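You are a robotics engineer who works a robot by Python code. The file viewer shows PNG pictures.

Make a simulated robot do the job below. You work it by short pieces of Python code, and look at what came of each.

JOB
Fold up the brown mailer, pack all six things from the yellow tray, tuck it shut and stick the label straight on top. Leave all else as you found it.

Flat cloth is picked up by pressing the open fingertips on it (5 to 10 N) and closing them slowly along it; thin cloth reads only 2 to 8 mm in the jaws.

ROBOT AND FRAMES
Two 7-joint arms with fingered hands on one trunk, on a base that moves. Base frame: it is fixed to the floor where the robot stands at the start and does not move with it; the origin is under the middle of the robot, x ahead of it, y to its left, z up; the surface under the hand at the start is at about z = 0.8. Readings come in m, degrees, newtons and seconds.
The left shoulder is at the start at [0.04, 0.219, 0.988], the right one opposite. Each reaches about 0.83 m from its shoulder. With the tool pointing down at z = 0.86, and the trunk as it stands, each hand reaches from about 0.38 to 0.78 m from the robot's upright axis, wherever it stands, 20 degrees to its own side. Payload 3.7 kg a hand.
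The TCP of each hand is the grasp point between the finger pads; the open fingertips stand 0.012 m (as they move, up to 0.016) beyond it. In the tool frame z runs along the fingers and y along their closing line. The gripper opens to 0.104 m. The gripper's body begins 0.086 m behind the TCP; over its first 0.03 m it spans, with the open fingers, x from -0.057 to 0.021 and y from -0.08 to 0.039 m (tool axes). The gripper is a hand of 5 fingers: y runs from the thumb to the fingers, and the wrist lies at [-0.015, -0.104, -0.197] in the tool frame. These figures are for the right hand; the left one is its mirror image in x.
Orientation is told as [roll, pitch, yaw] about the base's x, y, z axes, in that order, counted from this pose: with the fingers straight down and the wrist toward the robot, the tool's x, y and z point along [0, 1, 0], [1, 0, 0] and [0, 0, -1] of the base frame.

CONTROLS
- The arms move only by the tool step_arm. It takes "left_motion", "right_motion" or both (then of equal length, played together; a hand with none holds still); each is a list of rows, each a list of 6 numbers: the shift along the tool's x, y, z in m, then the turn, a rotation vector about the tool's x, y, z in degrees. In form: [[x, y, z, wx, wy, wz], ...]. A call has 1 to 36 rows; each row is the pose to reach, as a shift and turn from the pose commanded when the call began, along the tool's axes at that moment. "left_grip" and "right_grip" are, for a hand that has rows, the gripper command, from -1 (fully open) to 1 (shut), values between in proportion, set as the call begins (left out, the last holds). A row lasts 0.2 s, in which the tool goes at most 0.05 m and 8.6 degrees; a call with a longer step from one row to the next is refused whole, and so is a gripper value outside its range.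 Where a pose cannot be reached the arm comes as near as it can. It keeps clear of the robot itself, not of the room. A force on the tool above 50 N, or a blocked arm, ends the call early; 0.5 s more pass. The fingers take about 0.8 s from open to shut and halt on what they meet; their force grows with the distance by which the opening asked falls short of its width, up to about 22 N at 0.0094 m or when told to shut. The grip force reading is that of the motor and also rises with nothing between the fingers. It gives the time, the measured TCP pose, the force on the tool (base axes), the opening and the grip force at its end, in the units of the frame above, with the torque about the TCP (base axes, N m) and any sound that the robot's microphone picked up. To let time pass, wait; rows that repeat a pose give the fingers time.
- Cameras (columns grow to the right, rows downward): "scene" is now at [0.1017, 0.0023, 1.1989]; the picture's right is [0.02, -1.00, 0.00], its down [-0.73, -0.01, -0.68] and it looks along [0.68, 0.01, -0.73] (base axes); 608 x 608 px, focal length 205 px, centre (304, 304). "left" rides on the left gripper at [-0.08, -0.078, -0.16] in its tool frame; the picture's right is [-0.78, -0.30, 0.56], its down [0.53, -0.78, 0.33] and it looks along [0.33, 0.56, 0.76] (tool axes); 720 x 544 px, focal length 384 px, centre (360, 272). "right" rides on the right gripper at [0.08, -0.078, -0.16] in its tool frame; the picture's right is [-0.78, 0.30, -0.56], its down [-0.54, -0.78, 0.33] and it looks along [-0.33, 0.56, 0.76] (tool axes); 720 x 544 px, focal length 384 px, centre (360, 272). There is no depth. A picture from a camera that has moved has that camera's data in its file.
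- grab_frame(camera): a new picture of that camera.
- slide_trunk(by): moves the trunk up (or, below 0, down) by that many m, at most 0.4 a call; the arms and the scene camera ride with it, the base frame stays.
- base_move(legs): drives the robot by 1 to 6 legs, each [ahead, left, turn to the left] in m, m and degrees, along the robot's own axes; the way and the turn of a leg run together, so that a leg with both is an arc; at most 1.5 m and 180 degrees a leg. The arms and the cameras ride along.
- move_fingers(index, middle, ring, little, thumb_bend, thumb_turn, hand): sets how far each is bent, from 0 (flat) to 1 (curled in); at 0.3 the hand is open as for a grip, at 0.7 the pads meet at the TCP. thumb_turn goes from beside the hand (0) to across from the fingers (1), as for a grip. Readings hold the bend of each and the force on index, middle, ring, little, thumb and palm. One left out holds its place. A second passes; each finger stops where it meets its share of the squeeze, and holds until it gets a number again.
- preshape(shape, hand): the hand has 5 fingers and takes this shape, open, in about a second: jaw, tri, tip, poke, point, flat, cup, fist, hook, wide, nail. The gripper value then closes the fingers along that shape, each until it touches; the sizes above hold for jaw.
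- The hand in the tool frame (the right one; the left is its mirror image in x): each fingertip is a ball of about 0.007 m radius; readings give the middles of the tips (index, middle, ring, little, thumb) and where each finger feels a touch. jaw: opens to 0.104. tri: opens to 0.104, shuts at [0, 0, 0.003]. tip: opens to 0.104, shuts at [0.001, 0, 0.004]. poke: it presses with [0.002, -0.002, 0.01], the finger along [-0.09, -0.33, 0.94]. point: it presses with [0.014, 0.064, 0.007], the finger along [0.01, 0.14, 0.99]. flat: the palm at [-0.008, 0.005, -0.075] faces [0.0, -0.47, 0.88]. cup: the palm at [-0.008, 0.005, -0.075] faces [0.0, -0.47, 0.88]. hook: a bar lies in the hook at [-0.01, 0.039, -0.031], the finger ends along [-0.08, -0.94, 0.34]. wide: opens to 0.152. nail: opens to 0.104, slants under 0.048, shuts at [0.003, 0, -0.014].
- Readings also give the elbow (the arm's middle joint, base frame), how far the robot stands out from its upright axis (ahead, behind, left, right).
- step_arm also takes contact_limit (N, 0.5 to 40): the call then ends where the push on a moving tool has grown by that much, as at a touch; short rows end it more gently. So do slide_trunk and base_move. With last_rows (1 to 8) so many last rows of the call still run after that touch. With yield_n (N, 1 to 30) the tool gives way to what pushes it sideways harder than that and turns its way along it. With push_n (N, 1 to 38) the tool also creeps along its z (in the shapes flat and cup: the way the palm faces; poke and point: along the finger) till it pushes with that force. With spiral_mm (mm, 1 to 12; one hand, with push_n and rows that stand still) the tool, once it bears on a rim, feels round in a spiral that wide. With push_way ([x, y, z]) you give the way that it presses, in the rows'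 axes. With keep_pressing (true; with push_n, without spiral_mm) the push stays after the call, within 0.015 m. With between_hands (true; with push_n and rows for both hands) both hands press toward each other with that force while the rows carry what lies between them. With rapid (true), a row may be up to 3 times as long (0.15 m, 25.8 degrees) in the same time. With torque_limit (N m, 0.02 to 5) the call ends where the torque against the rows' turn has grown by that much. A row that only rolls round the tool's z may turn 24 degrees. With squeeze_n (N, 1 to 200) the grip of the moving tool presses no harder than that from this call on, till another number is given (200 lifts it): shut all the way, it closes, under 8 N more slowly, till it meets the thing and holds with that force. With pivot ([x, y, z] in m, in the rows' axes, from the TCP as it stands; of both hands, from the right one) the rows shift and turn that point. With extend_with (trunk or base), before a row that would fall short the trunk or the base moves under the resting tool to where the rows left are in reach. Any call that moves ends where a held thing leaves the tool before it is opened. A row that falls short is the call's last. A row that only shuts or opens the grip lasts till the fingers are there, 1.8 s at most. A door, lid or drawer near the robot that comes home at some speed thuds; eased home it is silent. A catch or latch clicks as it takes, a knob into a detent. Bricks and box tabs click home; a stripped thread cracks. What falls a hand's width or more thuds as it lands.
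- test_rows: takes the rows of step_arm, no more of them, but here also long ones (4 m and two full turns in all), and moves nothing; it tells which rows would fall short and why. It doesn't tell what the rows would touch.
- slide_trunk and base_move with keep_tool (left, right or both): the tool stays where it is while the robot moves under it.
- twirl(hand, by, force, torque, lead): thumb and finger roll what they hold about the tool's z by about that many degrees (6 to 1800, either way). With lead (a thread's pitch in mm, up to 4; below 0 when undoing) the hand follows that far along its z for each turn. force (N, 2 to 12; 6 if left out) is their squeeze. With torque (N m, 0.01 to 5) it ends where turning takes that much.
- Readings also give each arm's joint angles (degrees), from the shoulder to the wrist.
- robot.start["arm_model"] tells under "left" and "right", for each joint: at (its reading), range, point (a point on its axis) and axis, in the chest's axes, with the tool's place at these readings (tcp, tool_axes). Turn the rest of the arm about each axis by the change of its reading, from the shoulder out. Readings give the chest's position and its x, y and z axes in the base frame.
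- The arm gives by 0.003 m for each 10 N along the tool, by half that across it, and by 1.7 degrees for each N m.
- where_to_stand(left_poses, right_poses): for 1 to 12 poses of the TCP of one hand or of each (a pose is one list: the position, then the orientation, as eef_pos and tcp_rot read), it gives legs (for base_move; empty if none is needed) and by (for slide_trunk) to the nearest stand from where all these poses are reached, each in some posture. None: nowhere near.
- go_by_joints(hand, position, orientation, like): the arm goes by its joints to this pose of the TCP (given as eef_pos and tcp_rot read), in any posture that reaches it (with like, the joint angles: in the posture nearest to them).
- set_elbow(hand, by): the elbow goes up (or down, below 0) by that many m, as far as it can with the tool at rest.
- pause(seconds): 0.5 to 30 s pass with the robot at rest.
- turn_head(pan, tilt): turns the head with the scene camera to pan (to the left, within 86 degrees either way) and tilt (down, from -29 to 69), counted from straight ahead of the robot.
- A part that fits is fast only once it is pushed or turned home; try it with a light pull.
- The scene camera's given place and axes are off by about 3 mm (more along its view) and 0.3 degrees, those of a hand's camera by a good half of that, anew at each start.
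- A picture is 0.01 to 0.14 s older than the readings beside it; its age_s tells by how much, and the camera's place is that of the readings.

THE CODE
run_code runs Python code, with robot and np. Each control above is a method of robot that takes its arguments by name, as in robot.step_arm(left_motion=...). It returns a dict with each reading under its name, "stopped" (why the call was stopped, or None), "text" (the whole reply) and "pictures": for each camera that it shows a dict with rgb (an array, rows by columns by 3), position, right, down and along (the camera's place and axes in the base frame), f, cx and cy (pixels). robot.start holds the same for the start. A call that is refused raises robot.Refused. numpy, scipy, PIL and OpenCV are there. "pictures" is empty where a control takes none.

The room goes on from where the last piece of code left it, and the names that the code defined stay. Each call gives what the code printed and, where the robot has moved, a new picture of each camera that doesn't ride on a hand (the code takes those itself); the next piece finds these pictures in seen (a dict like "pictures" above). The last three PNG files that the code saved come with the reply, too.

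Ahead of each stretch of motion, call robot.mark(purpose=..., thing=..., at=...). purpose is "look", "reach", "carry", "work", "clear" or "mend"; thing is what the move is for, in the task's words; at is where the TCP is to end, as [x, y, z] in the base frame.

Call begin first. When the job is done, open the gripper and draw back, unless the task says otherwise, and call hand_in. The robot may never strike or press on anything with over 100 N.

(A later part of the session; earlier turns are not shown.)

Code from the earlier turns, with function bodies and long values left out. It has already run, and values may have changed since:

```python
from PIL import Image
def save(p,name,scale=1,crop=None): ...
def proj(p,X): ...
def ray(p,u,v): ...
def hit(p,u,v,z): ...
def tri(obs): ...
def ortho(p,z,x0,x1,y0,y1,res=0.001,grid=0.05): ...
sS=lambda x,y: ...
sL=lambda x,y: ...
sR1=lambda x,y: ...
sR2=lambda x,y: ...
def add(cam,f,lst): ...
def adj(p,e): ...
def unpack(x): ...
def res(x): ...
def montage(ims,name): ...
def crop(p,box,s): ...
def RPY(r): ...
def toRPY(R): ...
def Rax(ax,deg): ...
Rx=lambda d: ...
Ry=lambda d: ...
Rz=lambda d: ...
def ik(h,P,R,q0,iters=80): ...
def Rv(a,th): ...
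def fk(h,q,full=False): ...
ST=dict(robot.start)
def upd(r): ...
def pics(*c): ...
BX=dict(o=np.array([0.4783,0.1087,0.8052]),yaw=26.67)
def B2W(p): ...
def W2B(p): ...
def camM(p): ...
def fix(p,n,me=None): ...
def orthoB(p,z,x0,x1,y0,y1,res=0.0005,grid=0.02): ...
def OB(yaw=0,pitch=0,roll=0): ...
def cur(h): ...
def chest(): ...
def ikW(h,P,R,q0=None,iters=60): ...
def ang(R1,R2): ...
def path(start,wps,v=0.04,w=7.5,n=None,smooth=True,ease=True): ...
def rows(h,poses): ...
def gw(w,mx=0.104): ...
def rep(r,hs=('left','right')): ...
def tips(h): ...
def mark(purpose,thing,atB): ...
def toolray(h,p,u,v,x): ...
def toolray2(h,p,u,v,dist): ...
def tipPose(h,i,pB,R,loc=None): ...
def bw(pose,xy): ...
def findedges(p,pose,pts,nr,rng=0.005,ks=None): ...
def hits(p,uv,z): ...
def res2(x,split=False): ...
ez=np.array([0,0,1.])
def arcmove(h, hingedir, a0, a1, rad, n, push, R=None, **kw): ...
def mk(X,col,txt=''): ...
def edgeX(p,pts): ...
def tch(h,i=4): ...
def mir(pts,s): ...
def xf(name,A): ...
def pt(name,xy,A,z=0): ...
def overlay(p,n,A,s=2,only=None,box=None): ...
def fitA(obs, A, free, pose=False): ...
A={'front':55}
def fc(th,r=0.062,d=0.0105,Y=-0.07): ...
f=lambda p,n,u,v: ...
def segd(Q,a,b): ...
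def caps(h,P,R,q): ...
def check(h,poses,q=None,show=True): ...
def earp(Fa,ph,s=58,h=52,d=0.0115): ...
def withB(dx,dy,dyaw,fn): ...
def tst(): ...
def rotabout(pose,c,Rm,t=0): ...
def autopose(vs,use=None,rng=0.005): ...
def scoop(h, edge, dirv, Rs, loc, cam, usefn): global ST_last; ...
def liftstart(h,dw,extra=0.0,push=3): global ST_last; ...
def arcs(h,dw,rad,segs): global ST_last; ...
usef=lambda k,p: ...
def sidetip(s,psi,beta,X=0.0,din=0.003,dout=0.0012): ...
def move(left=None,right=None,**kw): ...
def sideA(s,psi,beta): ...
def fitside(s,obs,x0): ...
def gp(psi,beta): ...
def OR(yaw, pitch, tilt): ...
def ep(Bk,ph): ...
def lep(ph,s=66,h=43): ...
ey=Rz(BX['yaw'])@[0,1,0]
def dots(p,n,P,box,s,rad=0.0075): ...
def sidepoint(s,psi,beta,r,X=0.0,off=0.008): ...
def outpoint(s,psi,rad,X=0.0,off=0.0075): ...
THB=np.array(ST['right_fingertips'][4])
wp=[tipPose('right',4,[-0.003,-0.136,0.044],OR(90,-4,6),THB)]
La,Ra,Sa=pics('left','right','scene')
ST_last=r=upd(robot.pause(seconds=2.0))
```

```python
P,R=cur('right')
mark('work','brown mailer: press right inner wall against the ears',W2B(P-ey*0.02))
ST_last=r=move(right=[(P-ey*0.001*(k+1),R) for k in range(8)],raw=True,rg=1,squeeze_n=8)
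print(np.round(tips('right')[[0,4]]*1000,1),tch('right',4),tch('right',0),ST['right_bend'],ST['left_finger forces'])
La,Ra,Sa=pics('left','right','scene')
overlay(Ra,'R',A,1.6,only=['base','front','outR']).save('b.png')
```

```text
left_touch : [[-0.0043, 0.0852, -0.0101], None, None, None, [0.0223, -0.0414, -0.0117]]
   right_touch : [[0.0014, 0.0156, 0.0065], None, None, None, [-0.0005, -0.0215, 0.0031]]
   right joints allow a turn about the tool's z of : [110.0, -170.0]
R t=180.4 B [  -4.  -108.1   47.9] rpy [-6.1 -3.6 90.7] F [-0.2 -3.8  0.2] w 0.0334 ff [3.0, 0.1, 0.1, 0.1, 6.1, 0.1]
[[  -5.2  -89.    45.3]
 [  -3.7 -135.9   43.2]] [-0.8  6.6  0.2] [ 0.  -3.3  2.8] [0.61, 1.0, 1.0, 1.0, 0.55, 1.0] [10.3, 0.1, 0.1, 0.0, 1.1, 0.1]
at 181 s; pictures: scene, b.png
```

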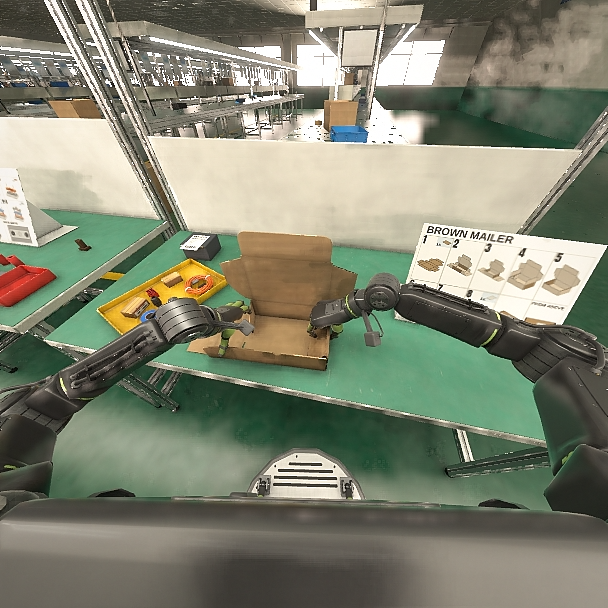

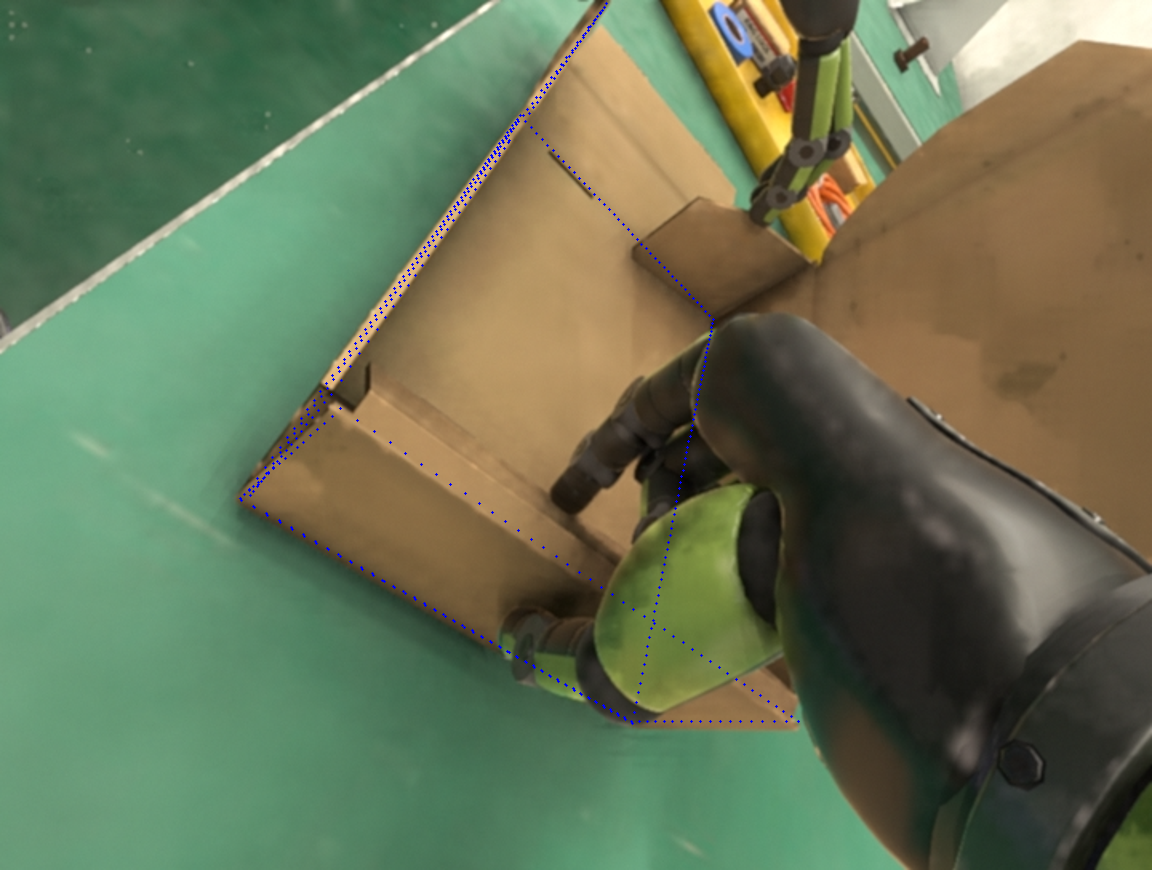

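```python
P,R=cur('right')
ST_last=r=move(right=[(P-ey*0.00115*(k+1),R) for k in range(11)],raw=True,rg=1,squeeze_n=12)
print(np.round(tips('right')[[0,4]]*1000,1),tch('right',4),tch('right',0),ST['right_bend'],ST['left_finger forces'])
print(r['text'][-600:])
La,Ra,Sa=pics('left','right','scene')
overlay(Ra,'R',A,1.6,only=['base','front','outR']).save('b.png');crop(Sa,(180,220,380,390),5).save('a.png')
```

```text
left_touch : [[-0.0046, 0.0859, -0.01], None, None, None, [0.022, -0.042, -0.0099]]
   right_touch : [[0.0015, 0.0, 0.0015], [-0.0089, 0.001, -0.0304], None, None, [-0.0003, -0.0078, 0.0009]]
   right joints allow a turn about the tool's z of : [110.0, -170.0]
R t=183.2 B [  -4.  -122.1   45.8] rpy [-6.1 -3.6 90.7] F [ 0.6 -1.6  0.1] w 0.012 ff [6.2, 1.6, 0.0, 0.0, 9.0, 0.0]
[[  -4.9 -116.    44. ]
 [  -2.6 -134.9   42.6]] [ 0.7  5.2 -1.6] [ 0.4 -6.  -0.6] [0.71, 1.0, 1.0, 1.0, 0.63, 1.0] [10.8, 0.0, 0.1, 0.1, 1.0, 0.0]
65, -0.0697], [-0.001, -0.013, 0.0025]]
right_touch: [[0.0015, 0.0, 0.0015], [-0.0089, 0.001, -0.0304], -, -, [-0.0003, -0.0078, 0.0009]]
right_joint angles: [64.2, 42.9, -74.8, 108.3, 83.0, -53.6, -27.1]
right_elbow: [0.4203, -0.3846, 1.0314]
right joints allow a turn about the tool's z of: [110.0, -170.0]
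trunk travel left (down, up): [-0.371, 0.1]
robot x, y, heading: [-0.0055, -0.1253, 26.9]
stands out: [0.516, 0.363, 0.529, 0.491]
chest position: [-0.0043, -0.1275, 1.133]
chest axes: [[0.8924, 0.4512, -0.0001], [-0.4512, 0.8924, 0.0004], [0.0002, -0.0003, 1.0]]
head pan, tilt: [0.9, 46.8]
at 183 s; pictures: scene, b.png, a.png
```

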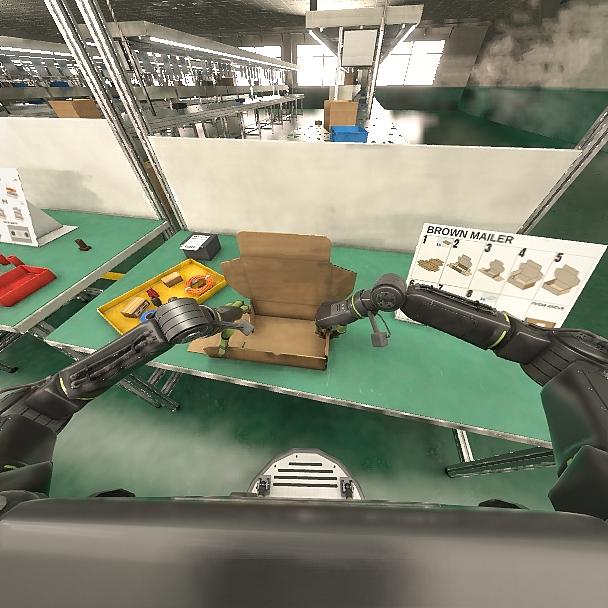

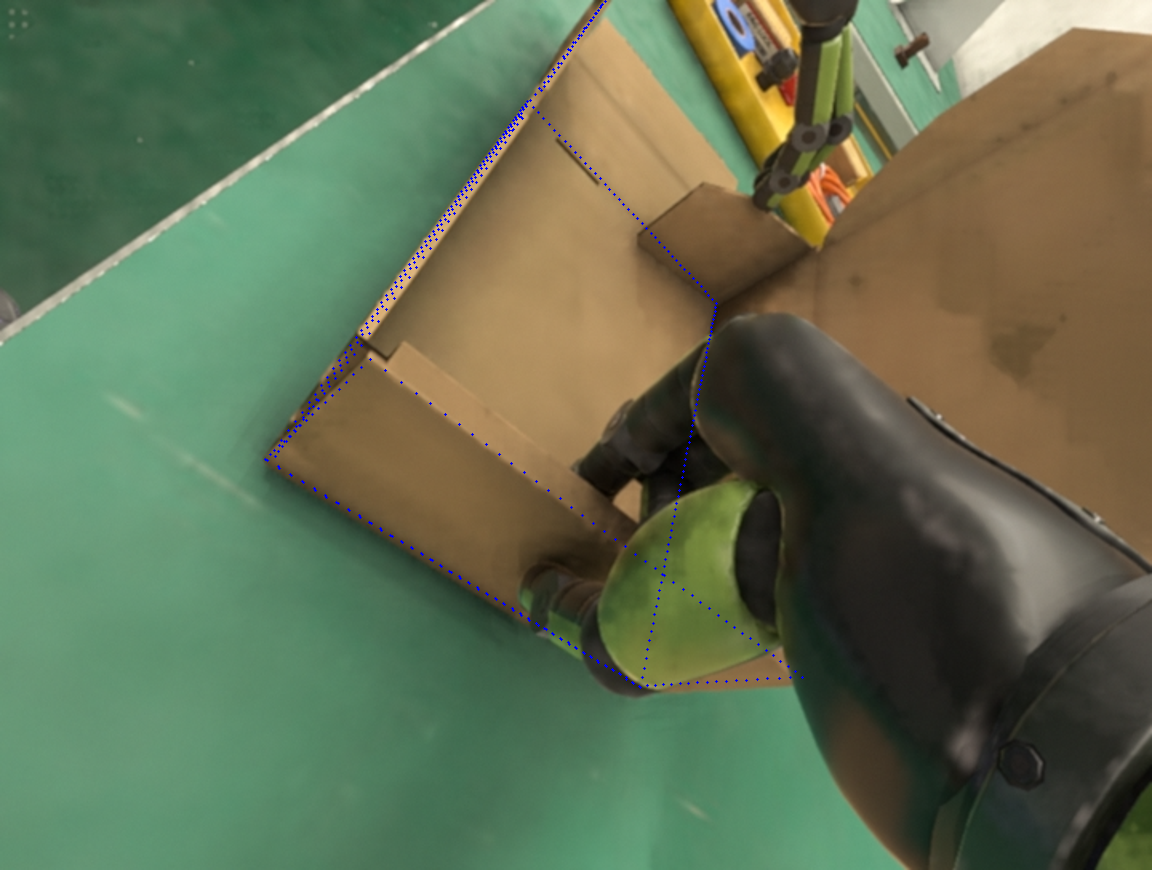

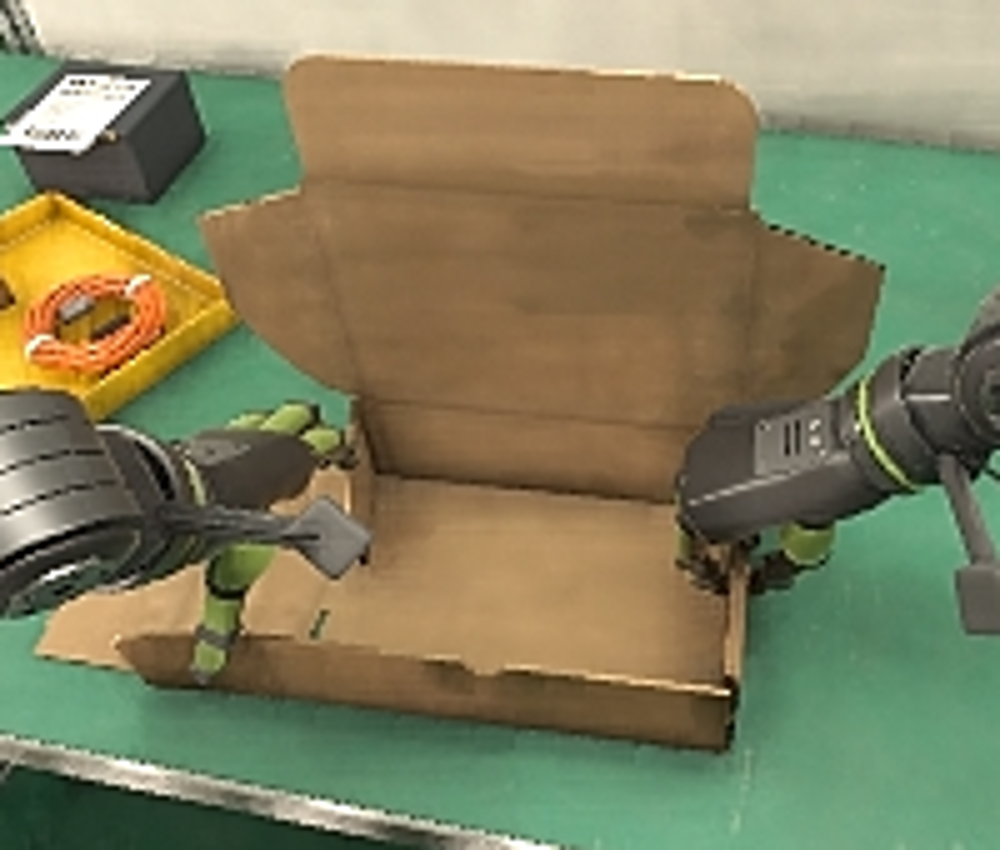

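```python
print(r['text'][:1800])
print(list(r.keys()))
crop(Ra,(190,180,420,340),5).save('a.png')
crop(Sa,(290,290,350,380),11).save('b.png')
```

```text
time_s: 183.2
left_eef_pos: [0.2844, 0.227, 0.8612]
left_tcp_rot: [0.1, 0.9, 20.2]
left_ft_force: [-3.1, -0.5, 11.2]
left_ft_torque: [0.26, -0.88, 0.0]
left_width: 0.125
left_gripper_force: 5.6
left_shape: fingers
left_bend: [0.14, 0.16, 0.13, 0.0, 0.0, 1.0]
left_finger forces: [10.8, 0.0, 0.1, 0.1, 1.0, 0.0]
left_fingertips: [[-0.0052, 0.0832, -0.0132], [0.0113, 0.0829, -0.0136], [0.0273, 0.0837, -0.0178], [0.0463, 0.078, -0.0384], [0.0265, -0.0542, -0.0032]]
left_touch: [[-0.0046, 0.0859, -0.01], -, -, -, [0.022, -0.042, -0.0099]]
left_joint angles: [36.3, 50.3, -44.1, 131.4, 36.0, -88.3, 52.0]
left_elbow: [-0.0493, 0.3586, 0.9709]
right_eef_pos: [0.4079, 0.0174, 0.8488]
right_tcp_rot: [-6.1, -3.6, 111.0]
right_ft_force: [1.1, -1.3, 0.1]
right_ft_torque: [-0.08, -0.03, -0.05]
right_width: 0.012
right_gripper_force: 11.7
right_shape: tip
right_bend: [0.71, 1.0, 1.0, 1.0, 0.63, 1.0]
right_finger forces: [6.2, 1.6, 0.0, 0.0, 9.0, 0.0]
right_fingertips: [[0.0011, 0.006, 0.0021], [-0.0078, -0.0022, -0.0584], [-0.0252, -0.0044, -0.0666], [-0.0372, -0.0065, -0.0697], [-0.001, -0.013, 0.0025]]
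right_touch: [[0.0015, 0.0, 0.0015], [-0.0089, 0.001, -0.0304], -, -, [-0.0003, -0.0078, 0.0009]]
right_joint angles: [64.2, 42.9, -74.8, 108.3, 83.0, -53.6, -27.1]
right_elbow: [0.4203, -0.3846, 1.0314]
right joints allow a turn about the tool's z of: [110.0, -170.0]
trunk travel left (down, up): [-0.371, 0.1]
robot x, y, heading: [-0.0055, -0.1253, 26.9]
stands out: [0.516, 0.363, 0.529, 0.491]
chest position: [-0.0043, -0.1275, 1.133]
chest axes: [[0.8924, 0.4512, -0.0001], [-0.4512, 0.8924, 0.0004], [0.0002, -0.0003, 1.0]]
head pan, tilt: [0.9, 46.8]
['stopped', 'text', 'time_s', 'left_eef_pos', 'left_tcp_rot', 'left_ft_force', 'left_ft_torque', 'left_width', 'left_gripper_force', 'left_shape', 'left_bend', 'left_finger forces', 'left_fingertips', 'left_touch', 'left_joint angles', 'left_elbow', 'right_eef_pos', 'right_tcp_rot', 'right_ft_force', 'right_ft_torque', 'right_width', 'right_gripper_force', 'right_shape', 'right_bend', 'right_finger forces', 'right_fingertips', 'right_touch', 'right_joint angles', 'right_elbow', "right joints allow a turn about the tool's z of", 'trunk travel left (down, up)', 'robot x, y, heading', 'stands out', 'chest position', 'chest axes', 'head pan, tilt', 'pictures']
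at 183 s; pictures: a.png, b.png
```

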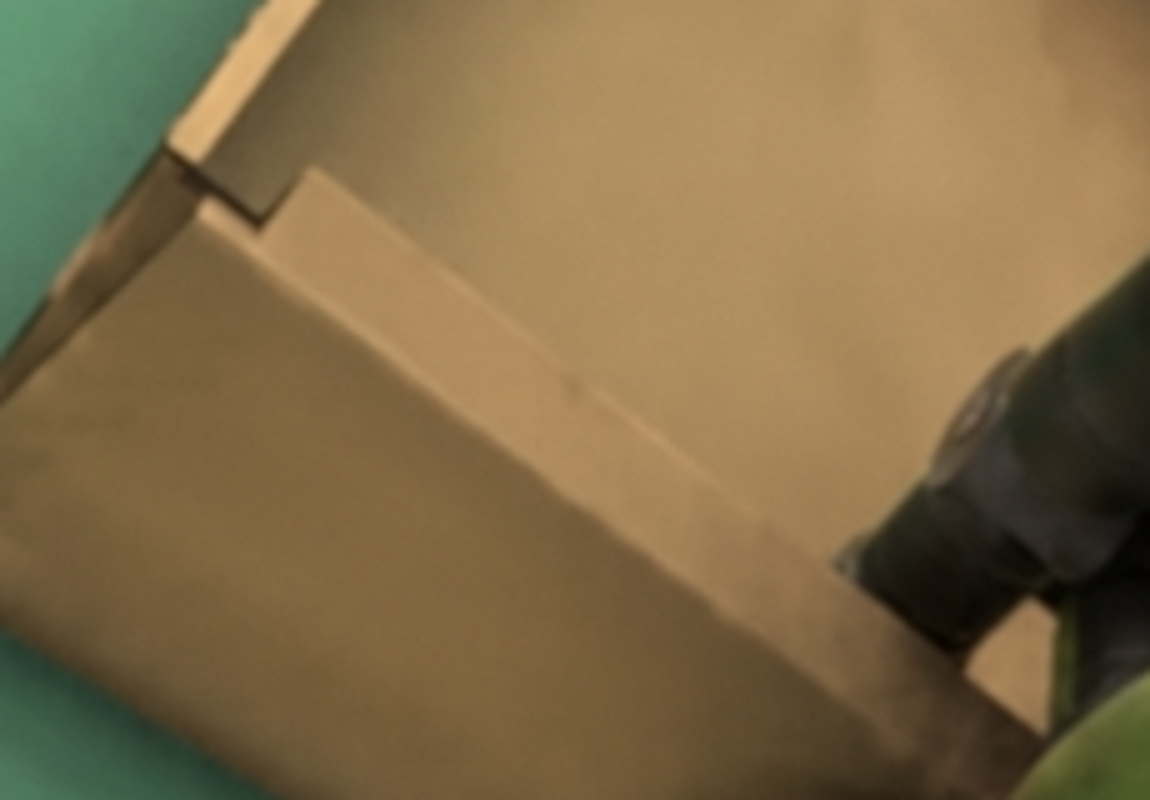

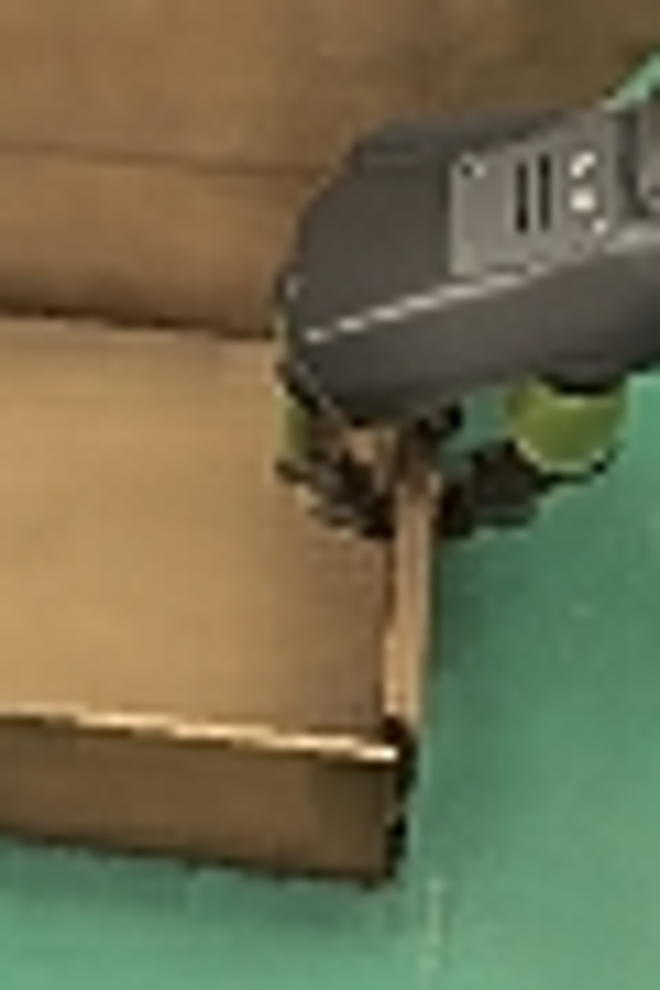

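```python
P,R=cur('right')
mark('work','brown mailer: press right wall tabs home',W2B(P-ez*0.003))
ST_last=r=move(right=[(P,R)]*8,raw=True,rg=1,squeeze_n=200,push_n=12,push_way=[float(x) for x in R.T@-ez])
print(np.round(tips('right')[[0,4]]*1000,1),tch('right',4),tch('right',0),ST['right_bend'],ST['left_finger forces'])
print([l for l in r['text'].split('\n') if 'click' in l or 'sound' in l or 'heard' in l])
La,Ra,Sa=pics('left','right','scene')
crop(Ra,(160,150,480,460),3).save('a.png');crop(Sa,(290,290,350,380),11).save('b.png')
```

```text
STOPPED: stopped in row 6 (left hand): the held thing left the tool; the commanded pose is now the measured one
   left_mean force : [-1.57, -0.13, 9.8]
   left_touch : [[-0.0046, 0.0825, -0.007], None, None, None, None]
   right_mean force : [0.41, -4.95, 8.78]
   right_touch : [[0.0014, 0.0007, 0.0023], [-0.0088, 0.0004, -0.0311], None, None, [-0.0012, -0.0081, 0.0025]]
   right joints allow a turn about the tool's z of : [110.0, -170.0]
   stopped in row 6 (left hand) : the held thing left the tool; the commanded pose is now the measured one
R t=184.8 B [  -3.6 -120.9   44.6] rpy [-6.1 -3.8 90.5] F [-1.6 -4.1  4.1] w 0.0067 ff [18.0, 1.7, 0.0, 0.0, 22.1, 0.1]
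[[  -5.3 -116.5   40.1]
 [  -2.3 -133.7   41.4]] [-0.2  4.9  0. ] [-0.7 -3.4 -2.3] [0.71, 1.0, 1.0, 1.0, 0.64, 1.0] [3.9, 0.0, 0.0, 0.0, 0.2, 0.1]
[]
at 185 s; pictures: scene, a.png, b.png
```

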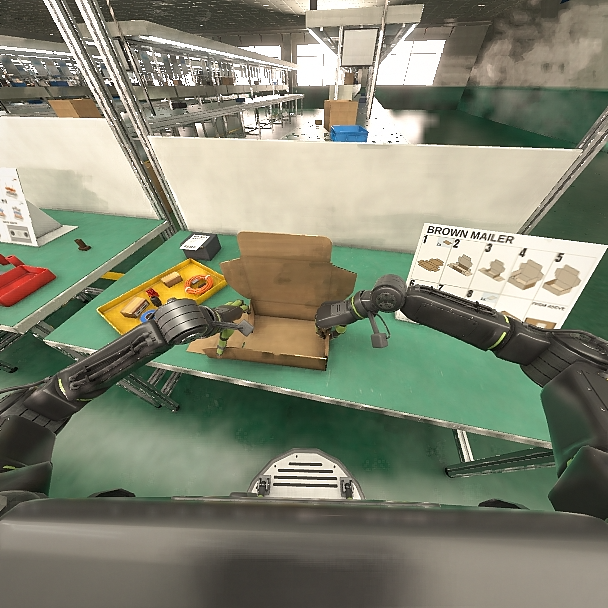

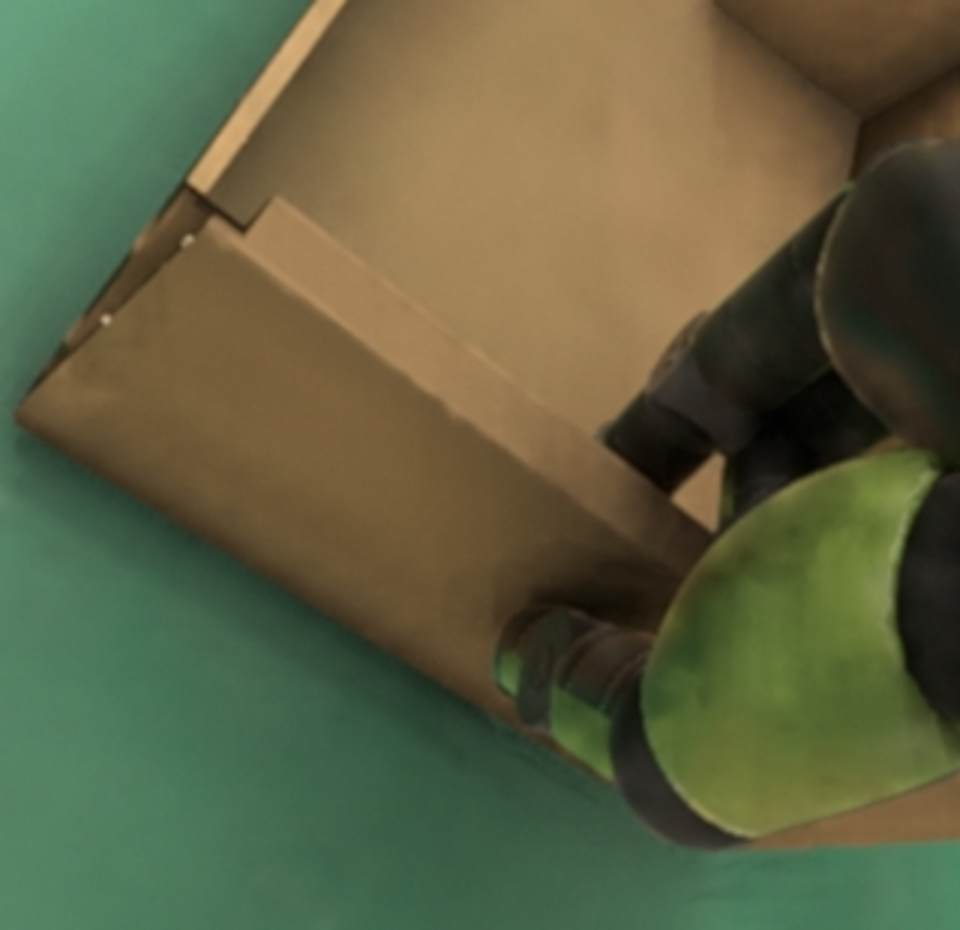

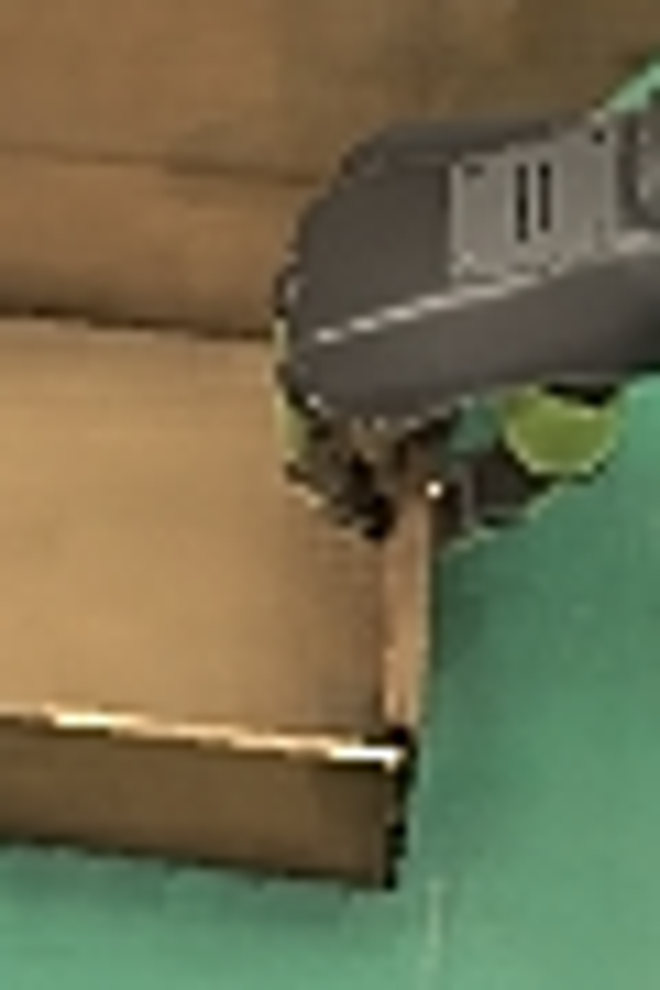

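```python
def hitX(p,n,u,v,X):
    c=fix(p,n);o=W2B(c['position']);d=ray(c,u,v)@Rz(BX['yaw']);t=(X-o[0])/d[0];return o+t*d
def hitY(p,n,u,v,Y):
    c=fix(p,n);o=W2B(c['position']);d=ray(c,u,v)@Rz(BX['yaw']);t=(Y-o[1])/d[1];return o+t*d
print('cam',np.round(W2B(fix(Ra,'R')['position'])*1000))
for nm,u,v in[('Ocorner',230.7,222.3),('strip outer',241,227.7),('strip inner',252,215.7),('Fcorner out',160+187/3,150+183/3),('Fcorner in',160+205/3,150+192/3),('base corner',160+16/3,150+413/3)]:
    print(nm,[np.round(W2B(hit(fix(Ra,'R'),u,v,0.803+z))*1000,1) for z in((0.073,0.076,0.079) if 'base' not in nm else (-0.002,))])
crop(Ra,(205,190,285,260),13).save('a.png')
overlay(La,'L',A,1.6).save('b.png')
```

```text
cam [ -98. -209.  190.]
Ocorner [array([ -84.7, -125.8,   73. ]), array([ -85. , -127.9,   76. ]), array([ -85.4, -130.1,   79. ])]
strip outer [array([ -80.7, -125. ,   73. ]), array([ -81.2, -127.2,   76. ]), array([ -81.6, -129.3,   79. ])]
strip inner [array([ -79.8, -117.6,   73. ]), array([ -80.2, -120. ,   76. ]), array([ -80.7, -122.3,   79. ])]
Fcorner out [array([ -89.1, -124. ,   73. ]), array([ -89.3, -126.2,   76. ]), array([ -89.6, -128.4,   79. ])]
Fcorner in [array([ -86.9, -123.5,   73. ]), array([ -87.2, -125.7,   76. ]), array([ -87.5, -127.9,   79. ])]
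base corner [array([ -84. , -126.6,   -2. ])]
at 185 s; pictures: a.png, b.png
```

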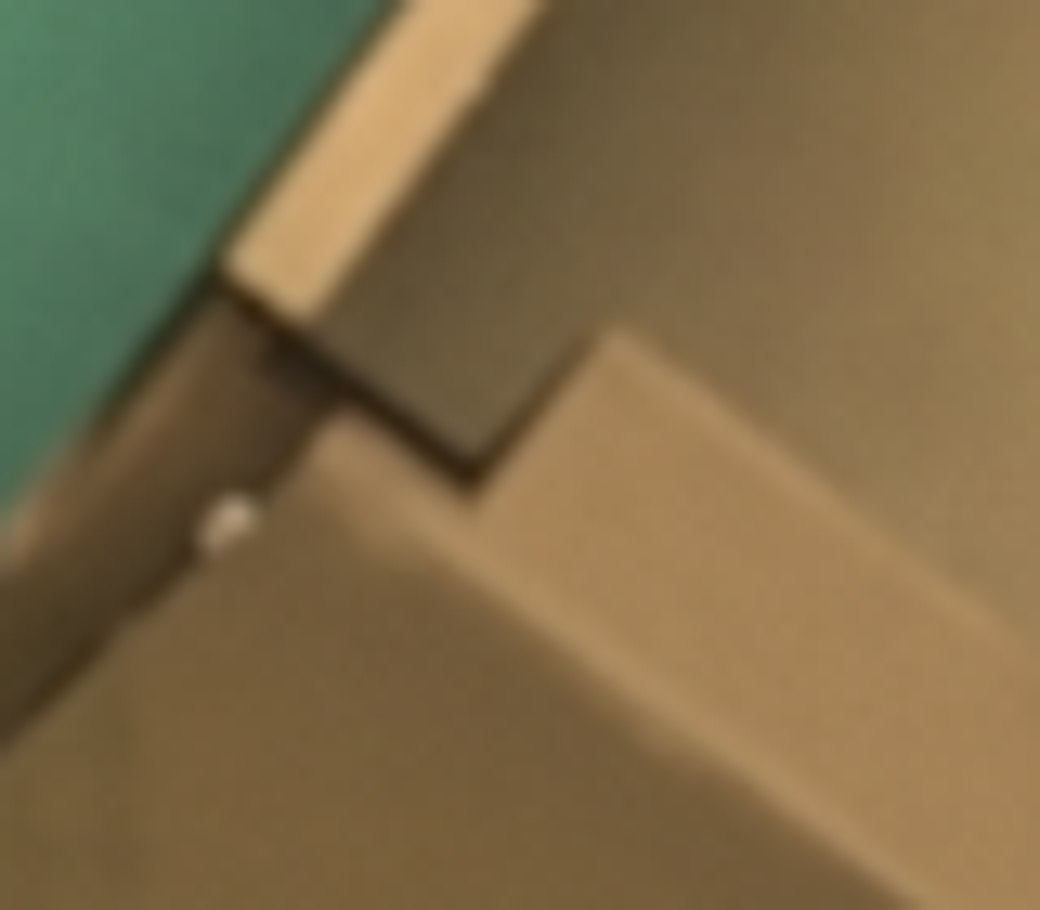

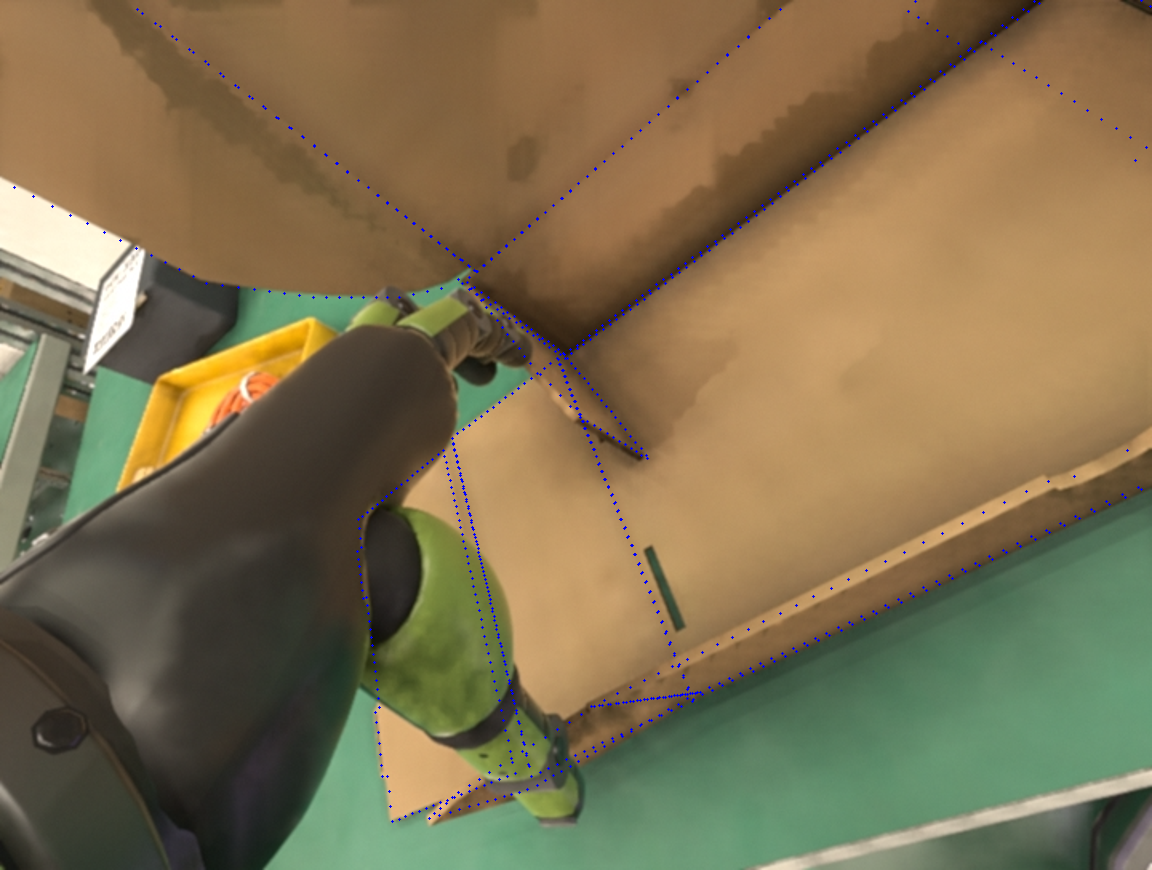

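```python
def snd(r): print('SOUND',[l for l in r['text'].split('\n') if any(w in l for w in('click','sound','heard','thud','micro'))])
P,R=cur('right')
ST_last=r=move(right=[(P,R)]*10,raw=True,push_n=26,push_way=[float(x) for x in R.T@-ez]);snd(r)
print(np.round(tips('right')[[0,4]]*1000,1),tch('right',4),tch('right',0),ST['right_bend'],ST['left_finger forces'])
La,Ra,Sa=pics('left','right','scene')
crop(Ra,(205,190,285,260),10).save('a.png');crop(La,(620,0,720,100),8).save('b.png')
```

```text
left_mean force : [0.62, 0.72, 2.92]
   left_touch : [[-0.005, 0.0812, -0.0077], None, None, None, None]
   right_mean force : [0.39, -5.7, 22.47]
   right_touch : [[0.0015, 0.0003, 0.002], [-0.0093, 0.0004, -0.0336], None, None, [-0.0007, -0.0084, 0.0029]]
   right joints allow a turn about the tool's z of : [110.0, -170.0]
R t=187.2 B [  -2.8 -119.6   44.9] rpy [-6.9 -4.2 90.5] F [-1.2 -6.2 27.1] w 0.007 ff [18.9, 8.2, 0.0, 0.1, 27.5, 0.0]
SOUND []
[[  -3.8 -115.7   42.7]
 [  -2.  -133.2   42.1]] [-0.2  5.4  1. ] [ 0.3 -3.4 -0.3] [0.71, 1.0, 1.0, 1.0, 0.64, 1.0] [2.3, 0.1, 0.1, 0.0, 0.1, 0.1]
at 187 s; pictures: scene, a.png, b.png
```

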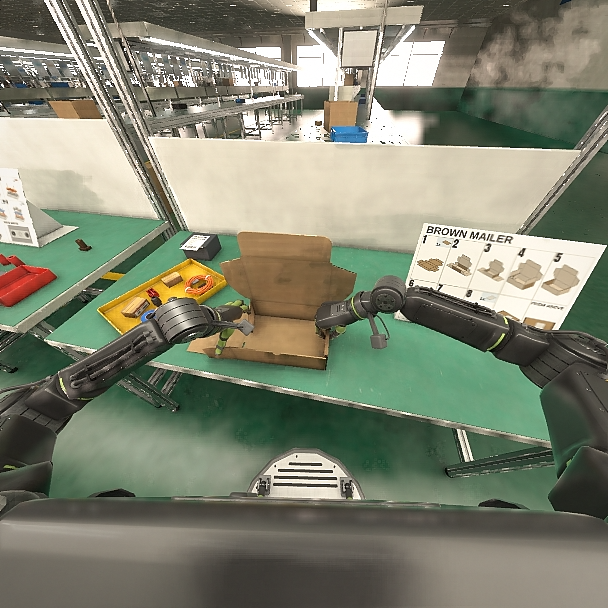

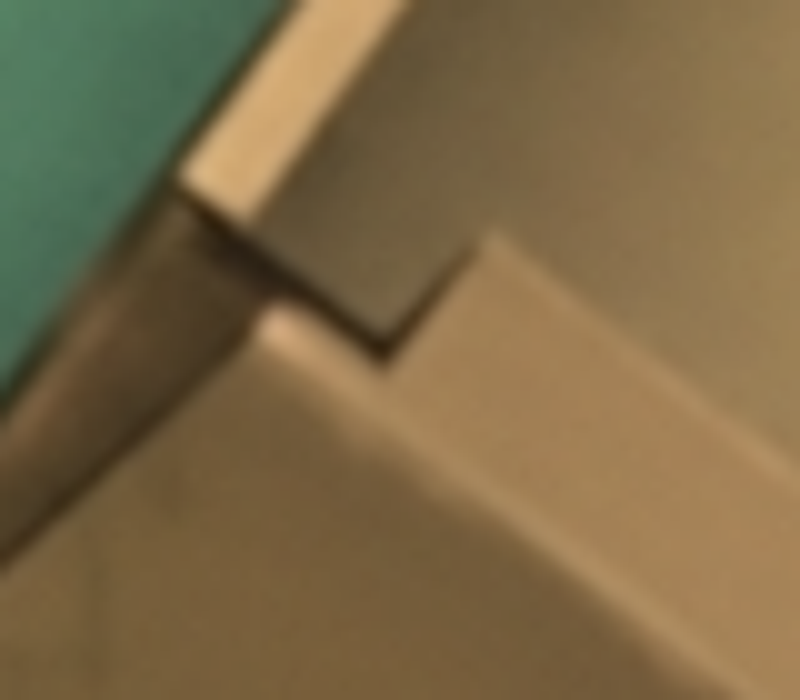

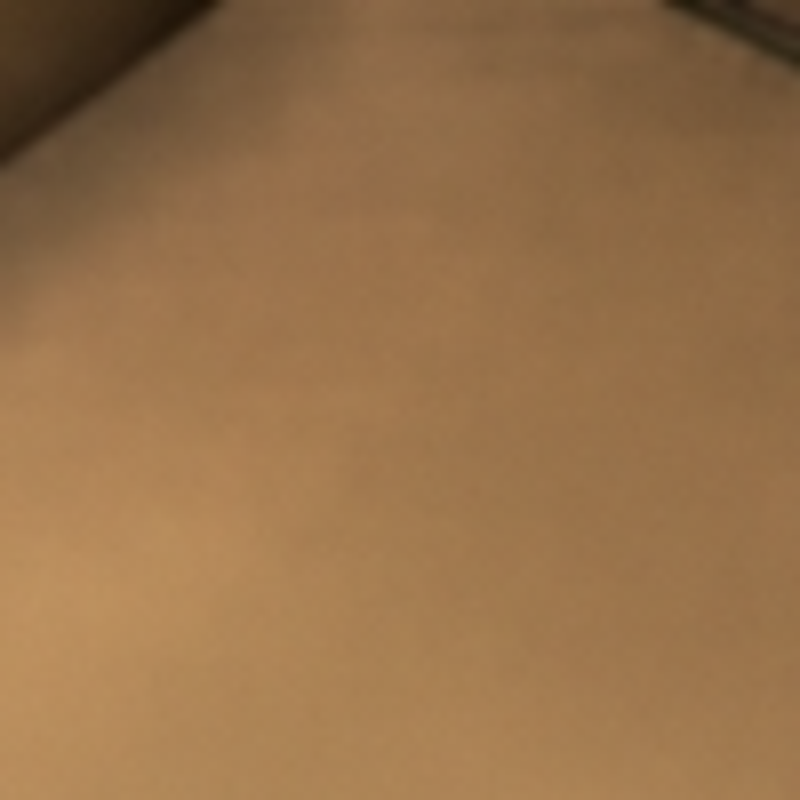

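```python
c=fix(La,'L')
for u,v in[(703,0.3),(720,8.5),(707,0.3),(720,6),(712,0.3),(720,3.5),(647,0)]:
    print((u,v),np.round(W2B(hit(c,u,v,0.803))*1000,1))
print(np.round(W2B(c['position'])*1000))
im=La['rgb'][0:20,690:720].astype(float);im=np.clip(im*2.2,0,255).astype(np.uint8)
Image.fromarray(im).resize((900,600),Image.BICUBIC).save('a.png')
```

```text
(703, 0.3) [  58.1 -120.4    0. ]
(720, 8.5) [  46.5 -120.5    0. ]
(707, 0.3) [  56.5 -121.2    0. ]
(720, 6) [  47.9 -121.5    0. ]
(712, 0.3) [  54.4 -122.3    0. ]
(720, 3.5) [  49.3 -122.6    0. ]
(647, 0) [  84.  -107.6    0. ]
[-123.   38.  221.]
at 187 s; pictures: a.png
```

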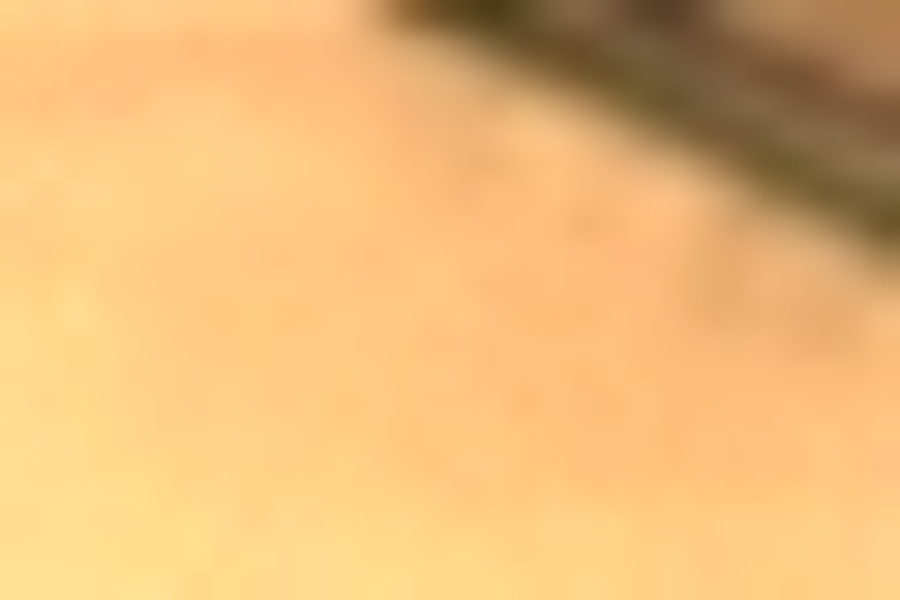

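```python
P,R=cur('right')
ST_last=r=move(right=[(P,R)]*9,raw=True,rg=1,squeeze_n=4,push_n=12,push_way=[float(x) for x in R.T@-ez]);snd(r)
print(np.round(tips('right')[[0,4]]*1000,1),tch('right',4),tch('right',0),ST['right_bend'],ST['left_finger forces'])
La,Ra,Sa=pics('left','right','scene')
im=La['rgb'][0:20,690:720].astype(float);im=np.clip(im*2.2,0,255).astype(np.uint8)
montage([crop(Ra,(205,190,285,260),9),Image.fromarray(im).resize((900,600),Image.BICUBIC)],'a.png')
```

```text
left_mean force : [-0.12, 0.2, 3.69]
   left_touch : [[-0.0055, 0.0806, -0.0074], None, None, None, None]
   right_mean force : [0.1, -3.44, 13.76]
   right_touch : [[0.0021, 0.0002, 0.0032], [-0.009, 0.0011, -0.0321], None, None, [-0.0013, -0.0087, 0.003]]
   right joints allow a turn about the tool's z of : [110.0, -170.0]
R t=189.2 B [  -1.4 -121.2   44.5] rpy [-6.7 -4.  90.6] F [-0.6 -3.4 12. ] w 0.0071 ff [2.9, 9.3, 0.0, 0.1, 5.1, 0.0]
SOUND []
[[  -3.5 -114.5   41.3]
 [  -1.1 -136.1   41.4]] [-1.4  6.4  0.9] [-0.3 -6.3 -0.2] [0.7, 1.0, 1.0, 1.0, 0.65, 1.0] [3.6, 0.0, 0.1, 0.1, 0.2, 0.1]
at 189 s; pictures: scene, a.png
```

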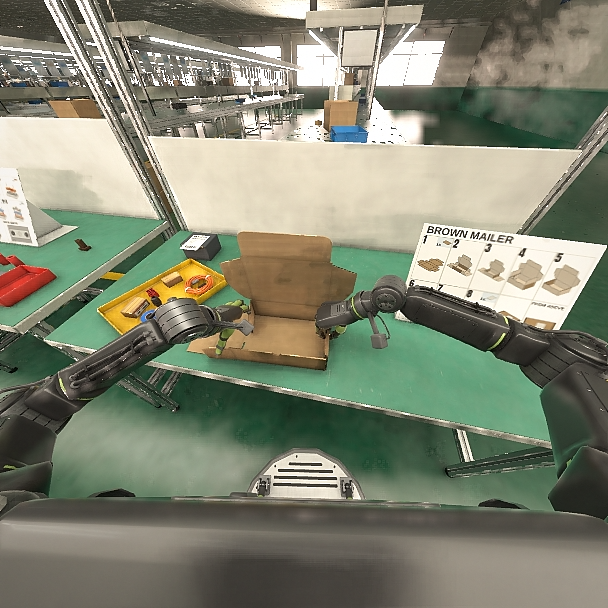

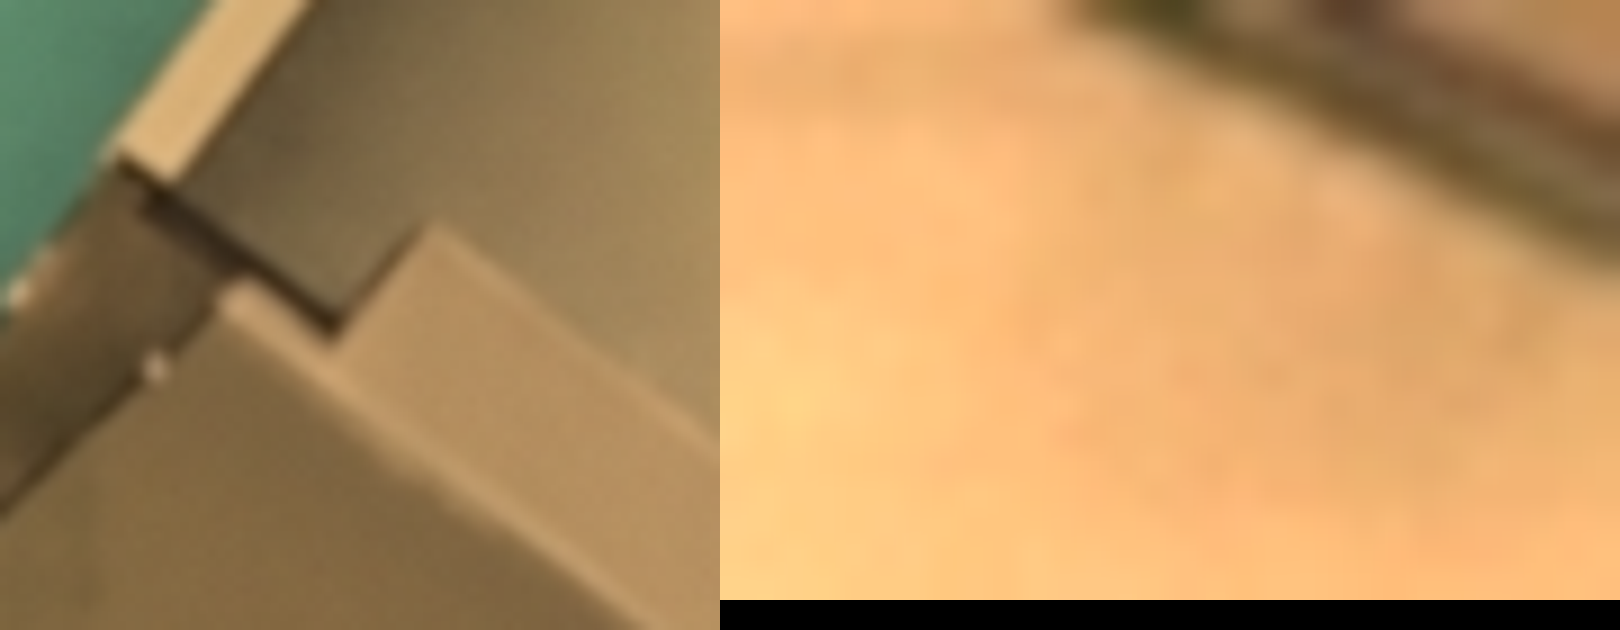

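```python
def pics(*c):
    out=[]
    for k in c:
        r=robot.grab_frame(camera=k)
        if any(w in r['text'] for w in('click','sound','heard','thud')): print('GRAB:',r['text'])
        out.append(r['pictures'][k])
    return out
print(robot.grab_frame(camera='left')['text'])
P,R=cur('right')
mark('clear','brown mailer: right wall',W2B(P+ez*0.012))
ST_last=r=move(right=[(P+ez*0.006-ey*0.001,R),(P+ez*0.013-ey*0.002,R),(P+ez*0.018-ey*0.002,R)],raw=True,rg=gw(0.026),squeeze_n=200);snd(r)
print(np.round(tips('right')[[0,4]]*1000,1),tch('right',4),tch('right',0),ST['right_bend'],ST['left_finger forces'])
La,Ra,Sa=pics('left','right','scene')
im=La['rgb'][0:20,690:720].astype(float);im=np.clip(im*2.2,0,255).astype(np.uint8)
montage([crop(Ra,(150,150,450,450),2.5),Image.fromarray(im).resize((900,600),Image.BICUBIC)],'a.png')
```

```text
taken
   left_touch : [[-0.0042, 0.0824, -0.0073], None, None, None, [0.0398, -0.0457, -0.0075]]
   right_touch : [[-0.0002, 0.0178, 0.007], None, None, None, None]
   right joints allow a turn about the tool's z of : [110.0, -170.0]
R t=191.0 B [  -3.7 -121.4   55.7] rpy [-6.3 -4.  90.5] F [0.3 1.8 1.5] w 0.0278 ff [2.0, 0.1, 0.0, 0.0, 0.0, 0.0]
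SOUND []
[[  -4.4  -98.3   52.7]
 [  -3.9 -142.3   51.4]] None [-1.2 -5.   2.5] [0.57, 0.93, 0.95, 0.96, 0.6, 1.0] [4.5, 0.0, 0.0, 0.0, 0.5, 0.1]
at 191 s; pictures: scene, a.png
```

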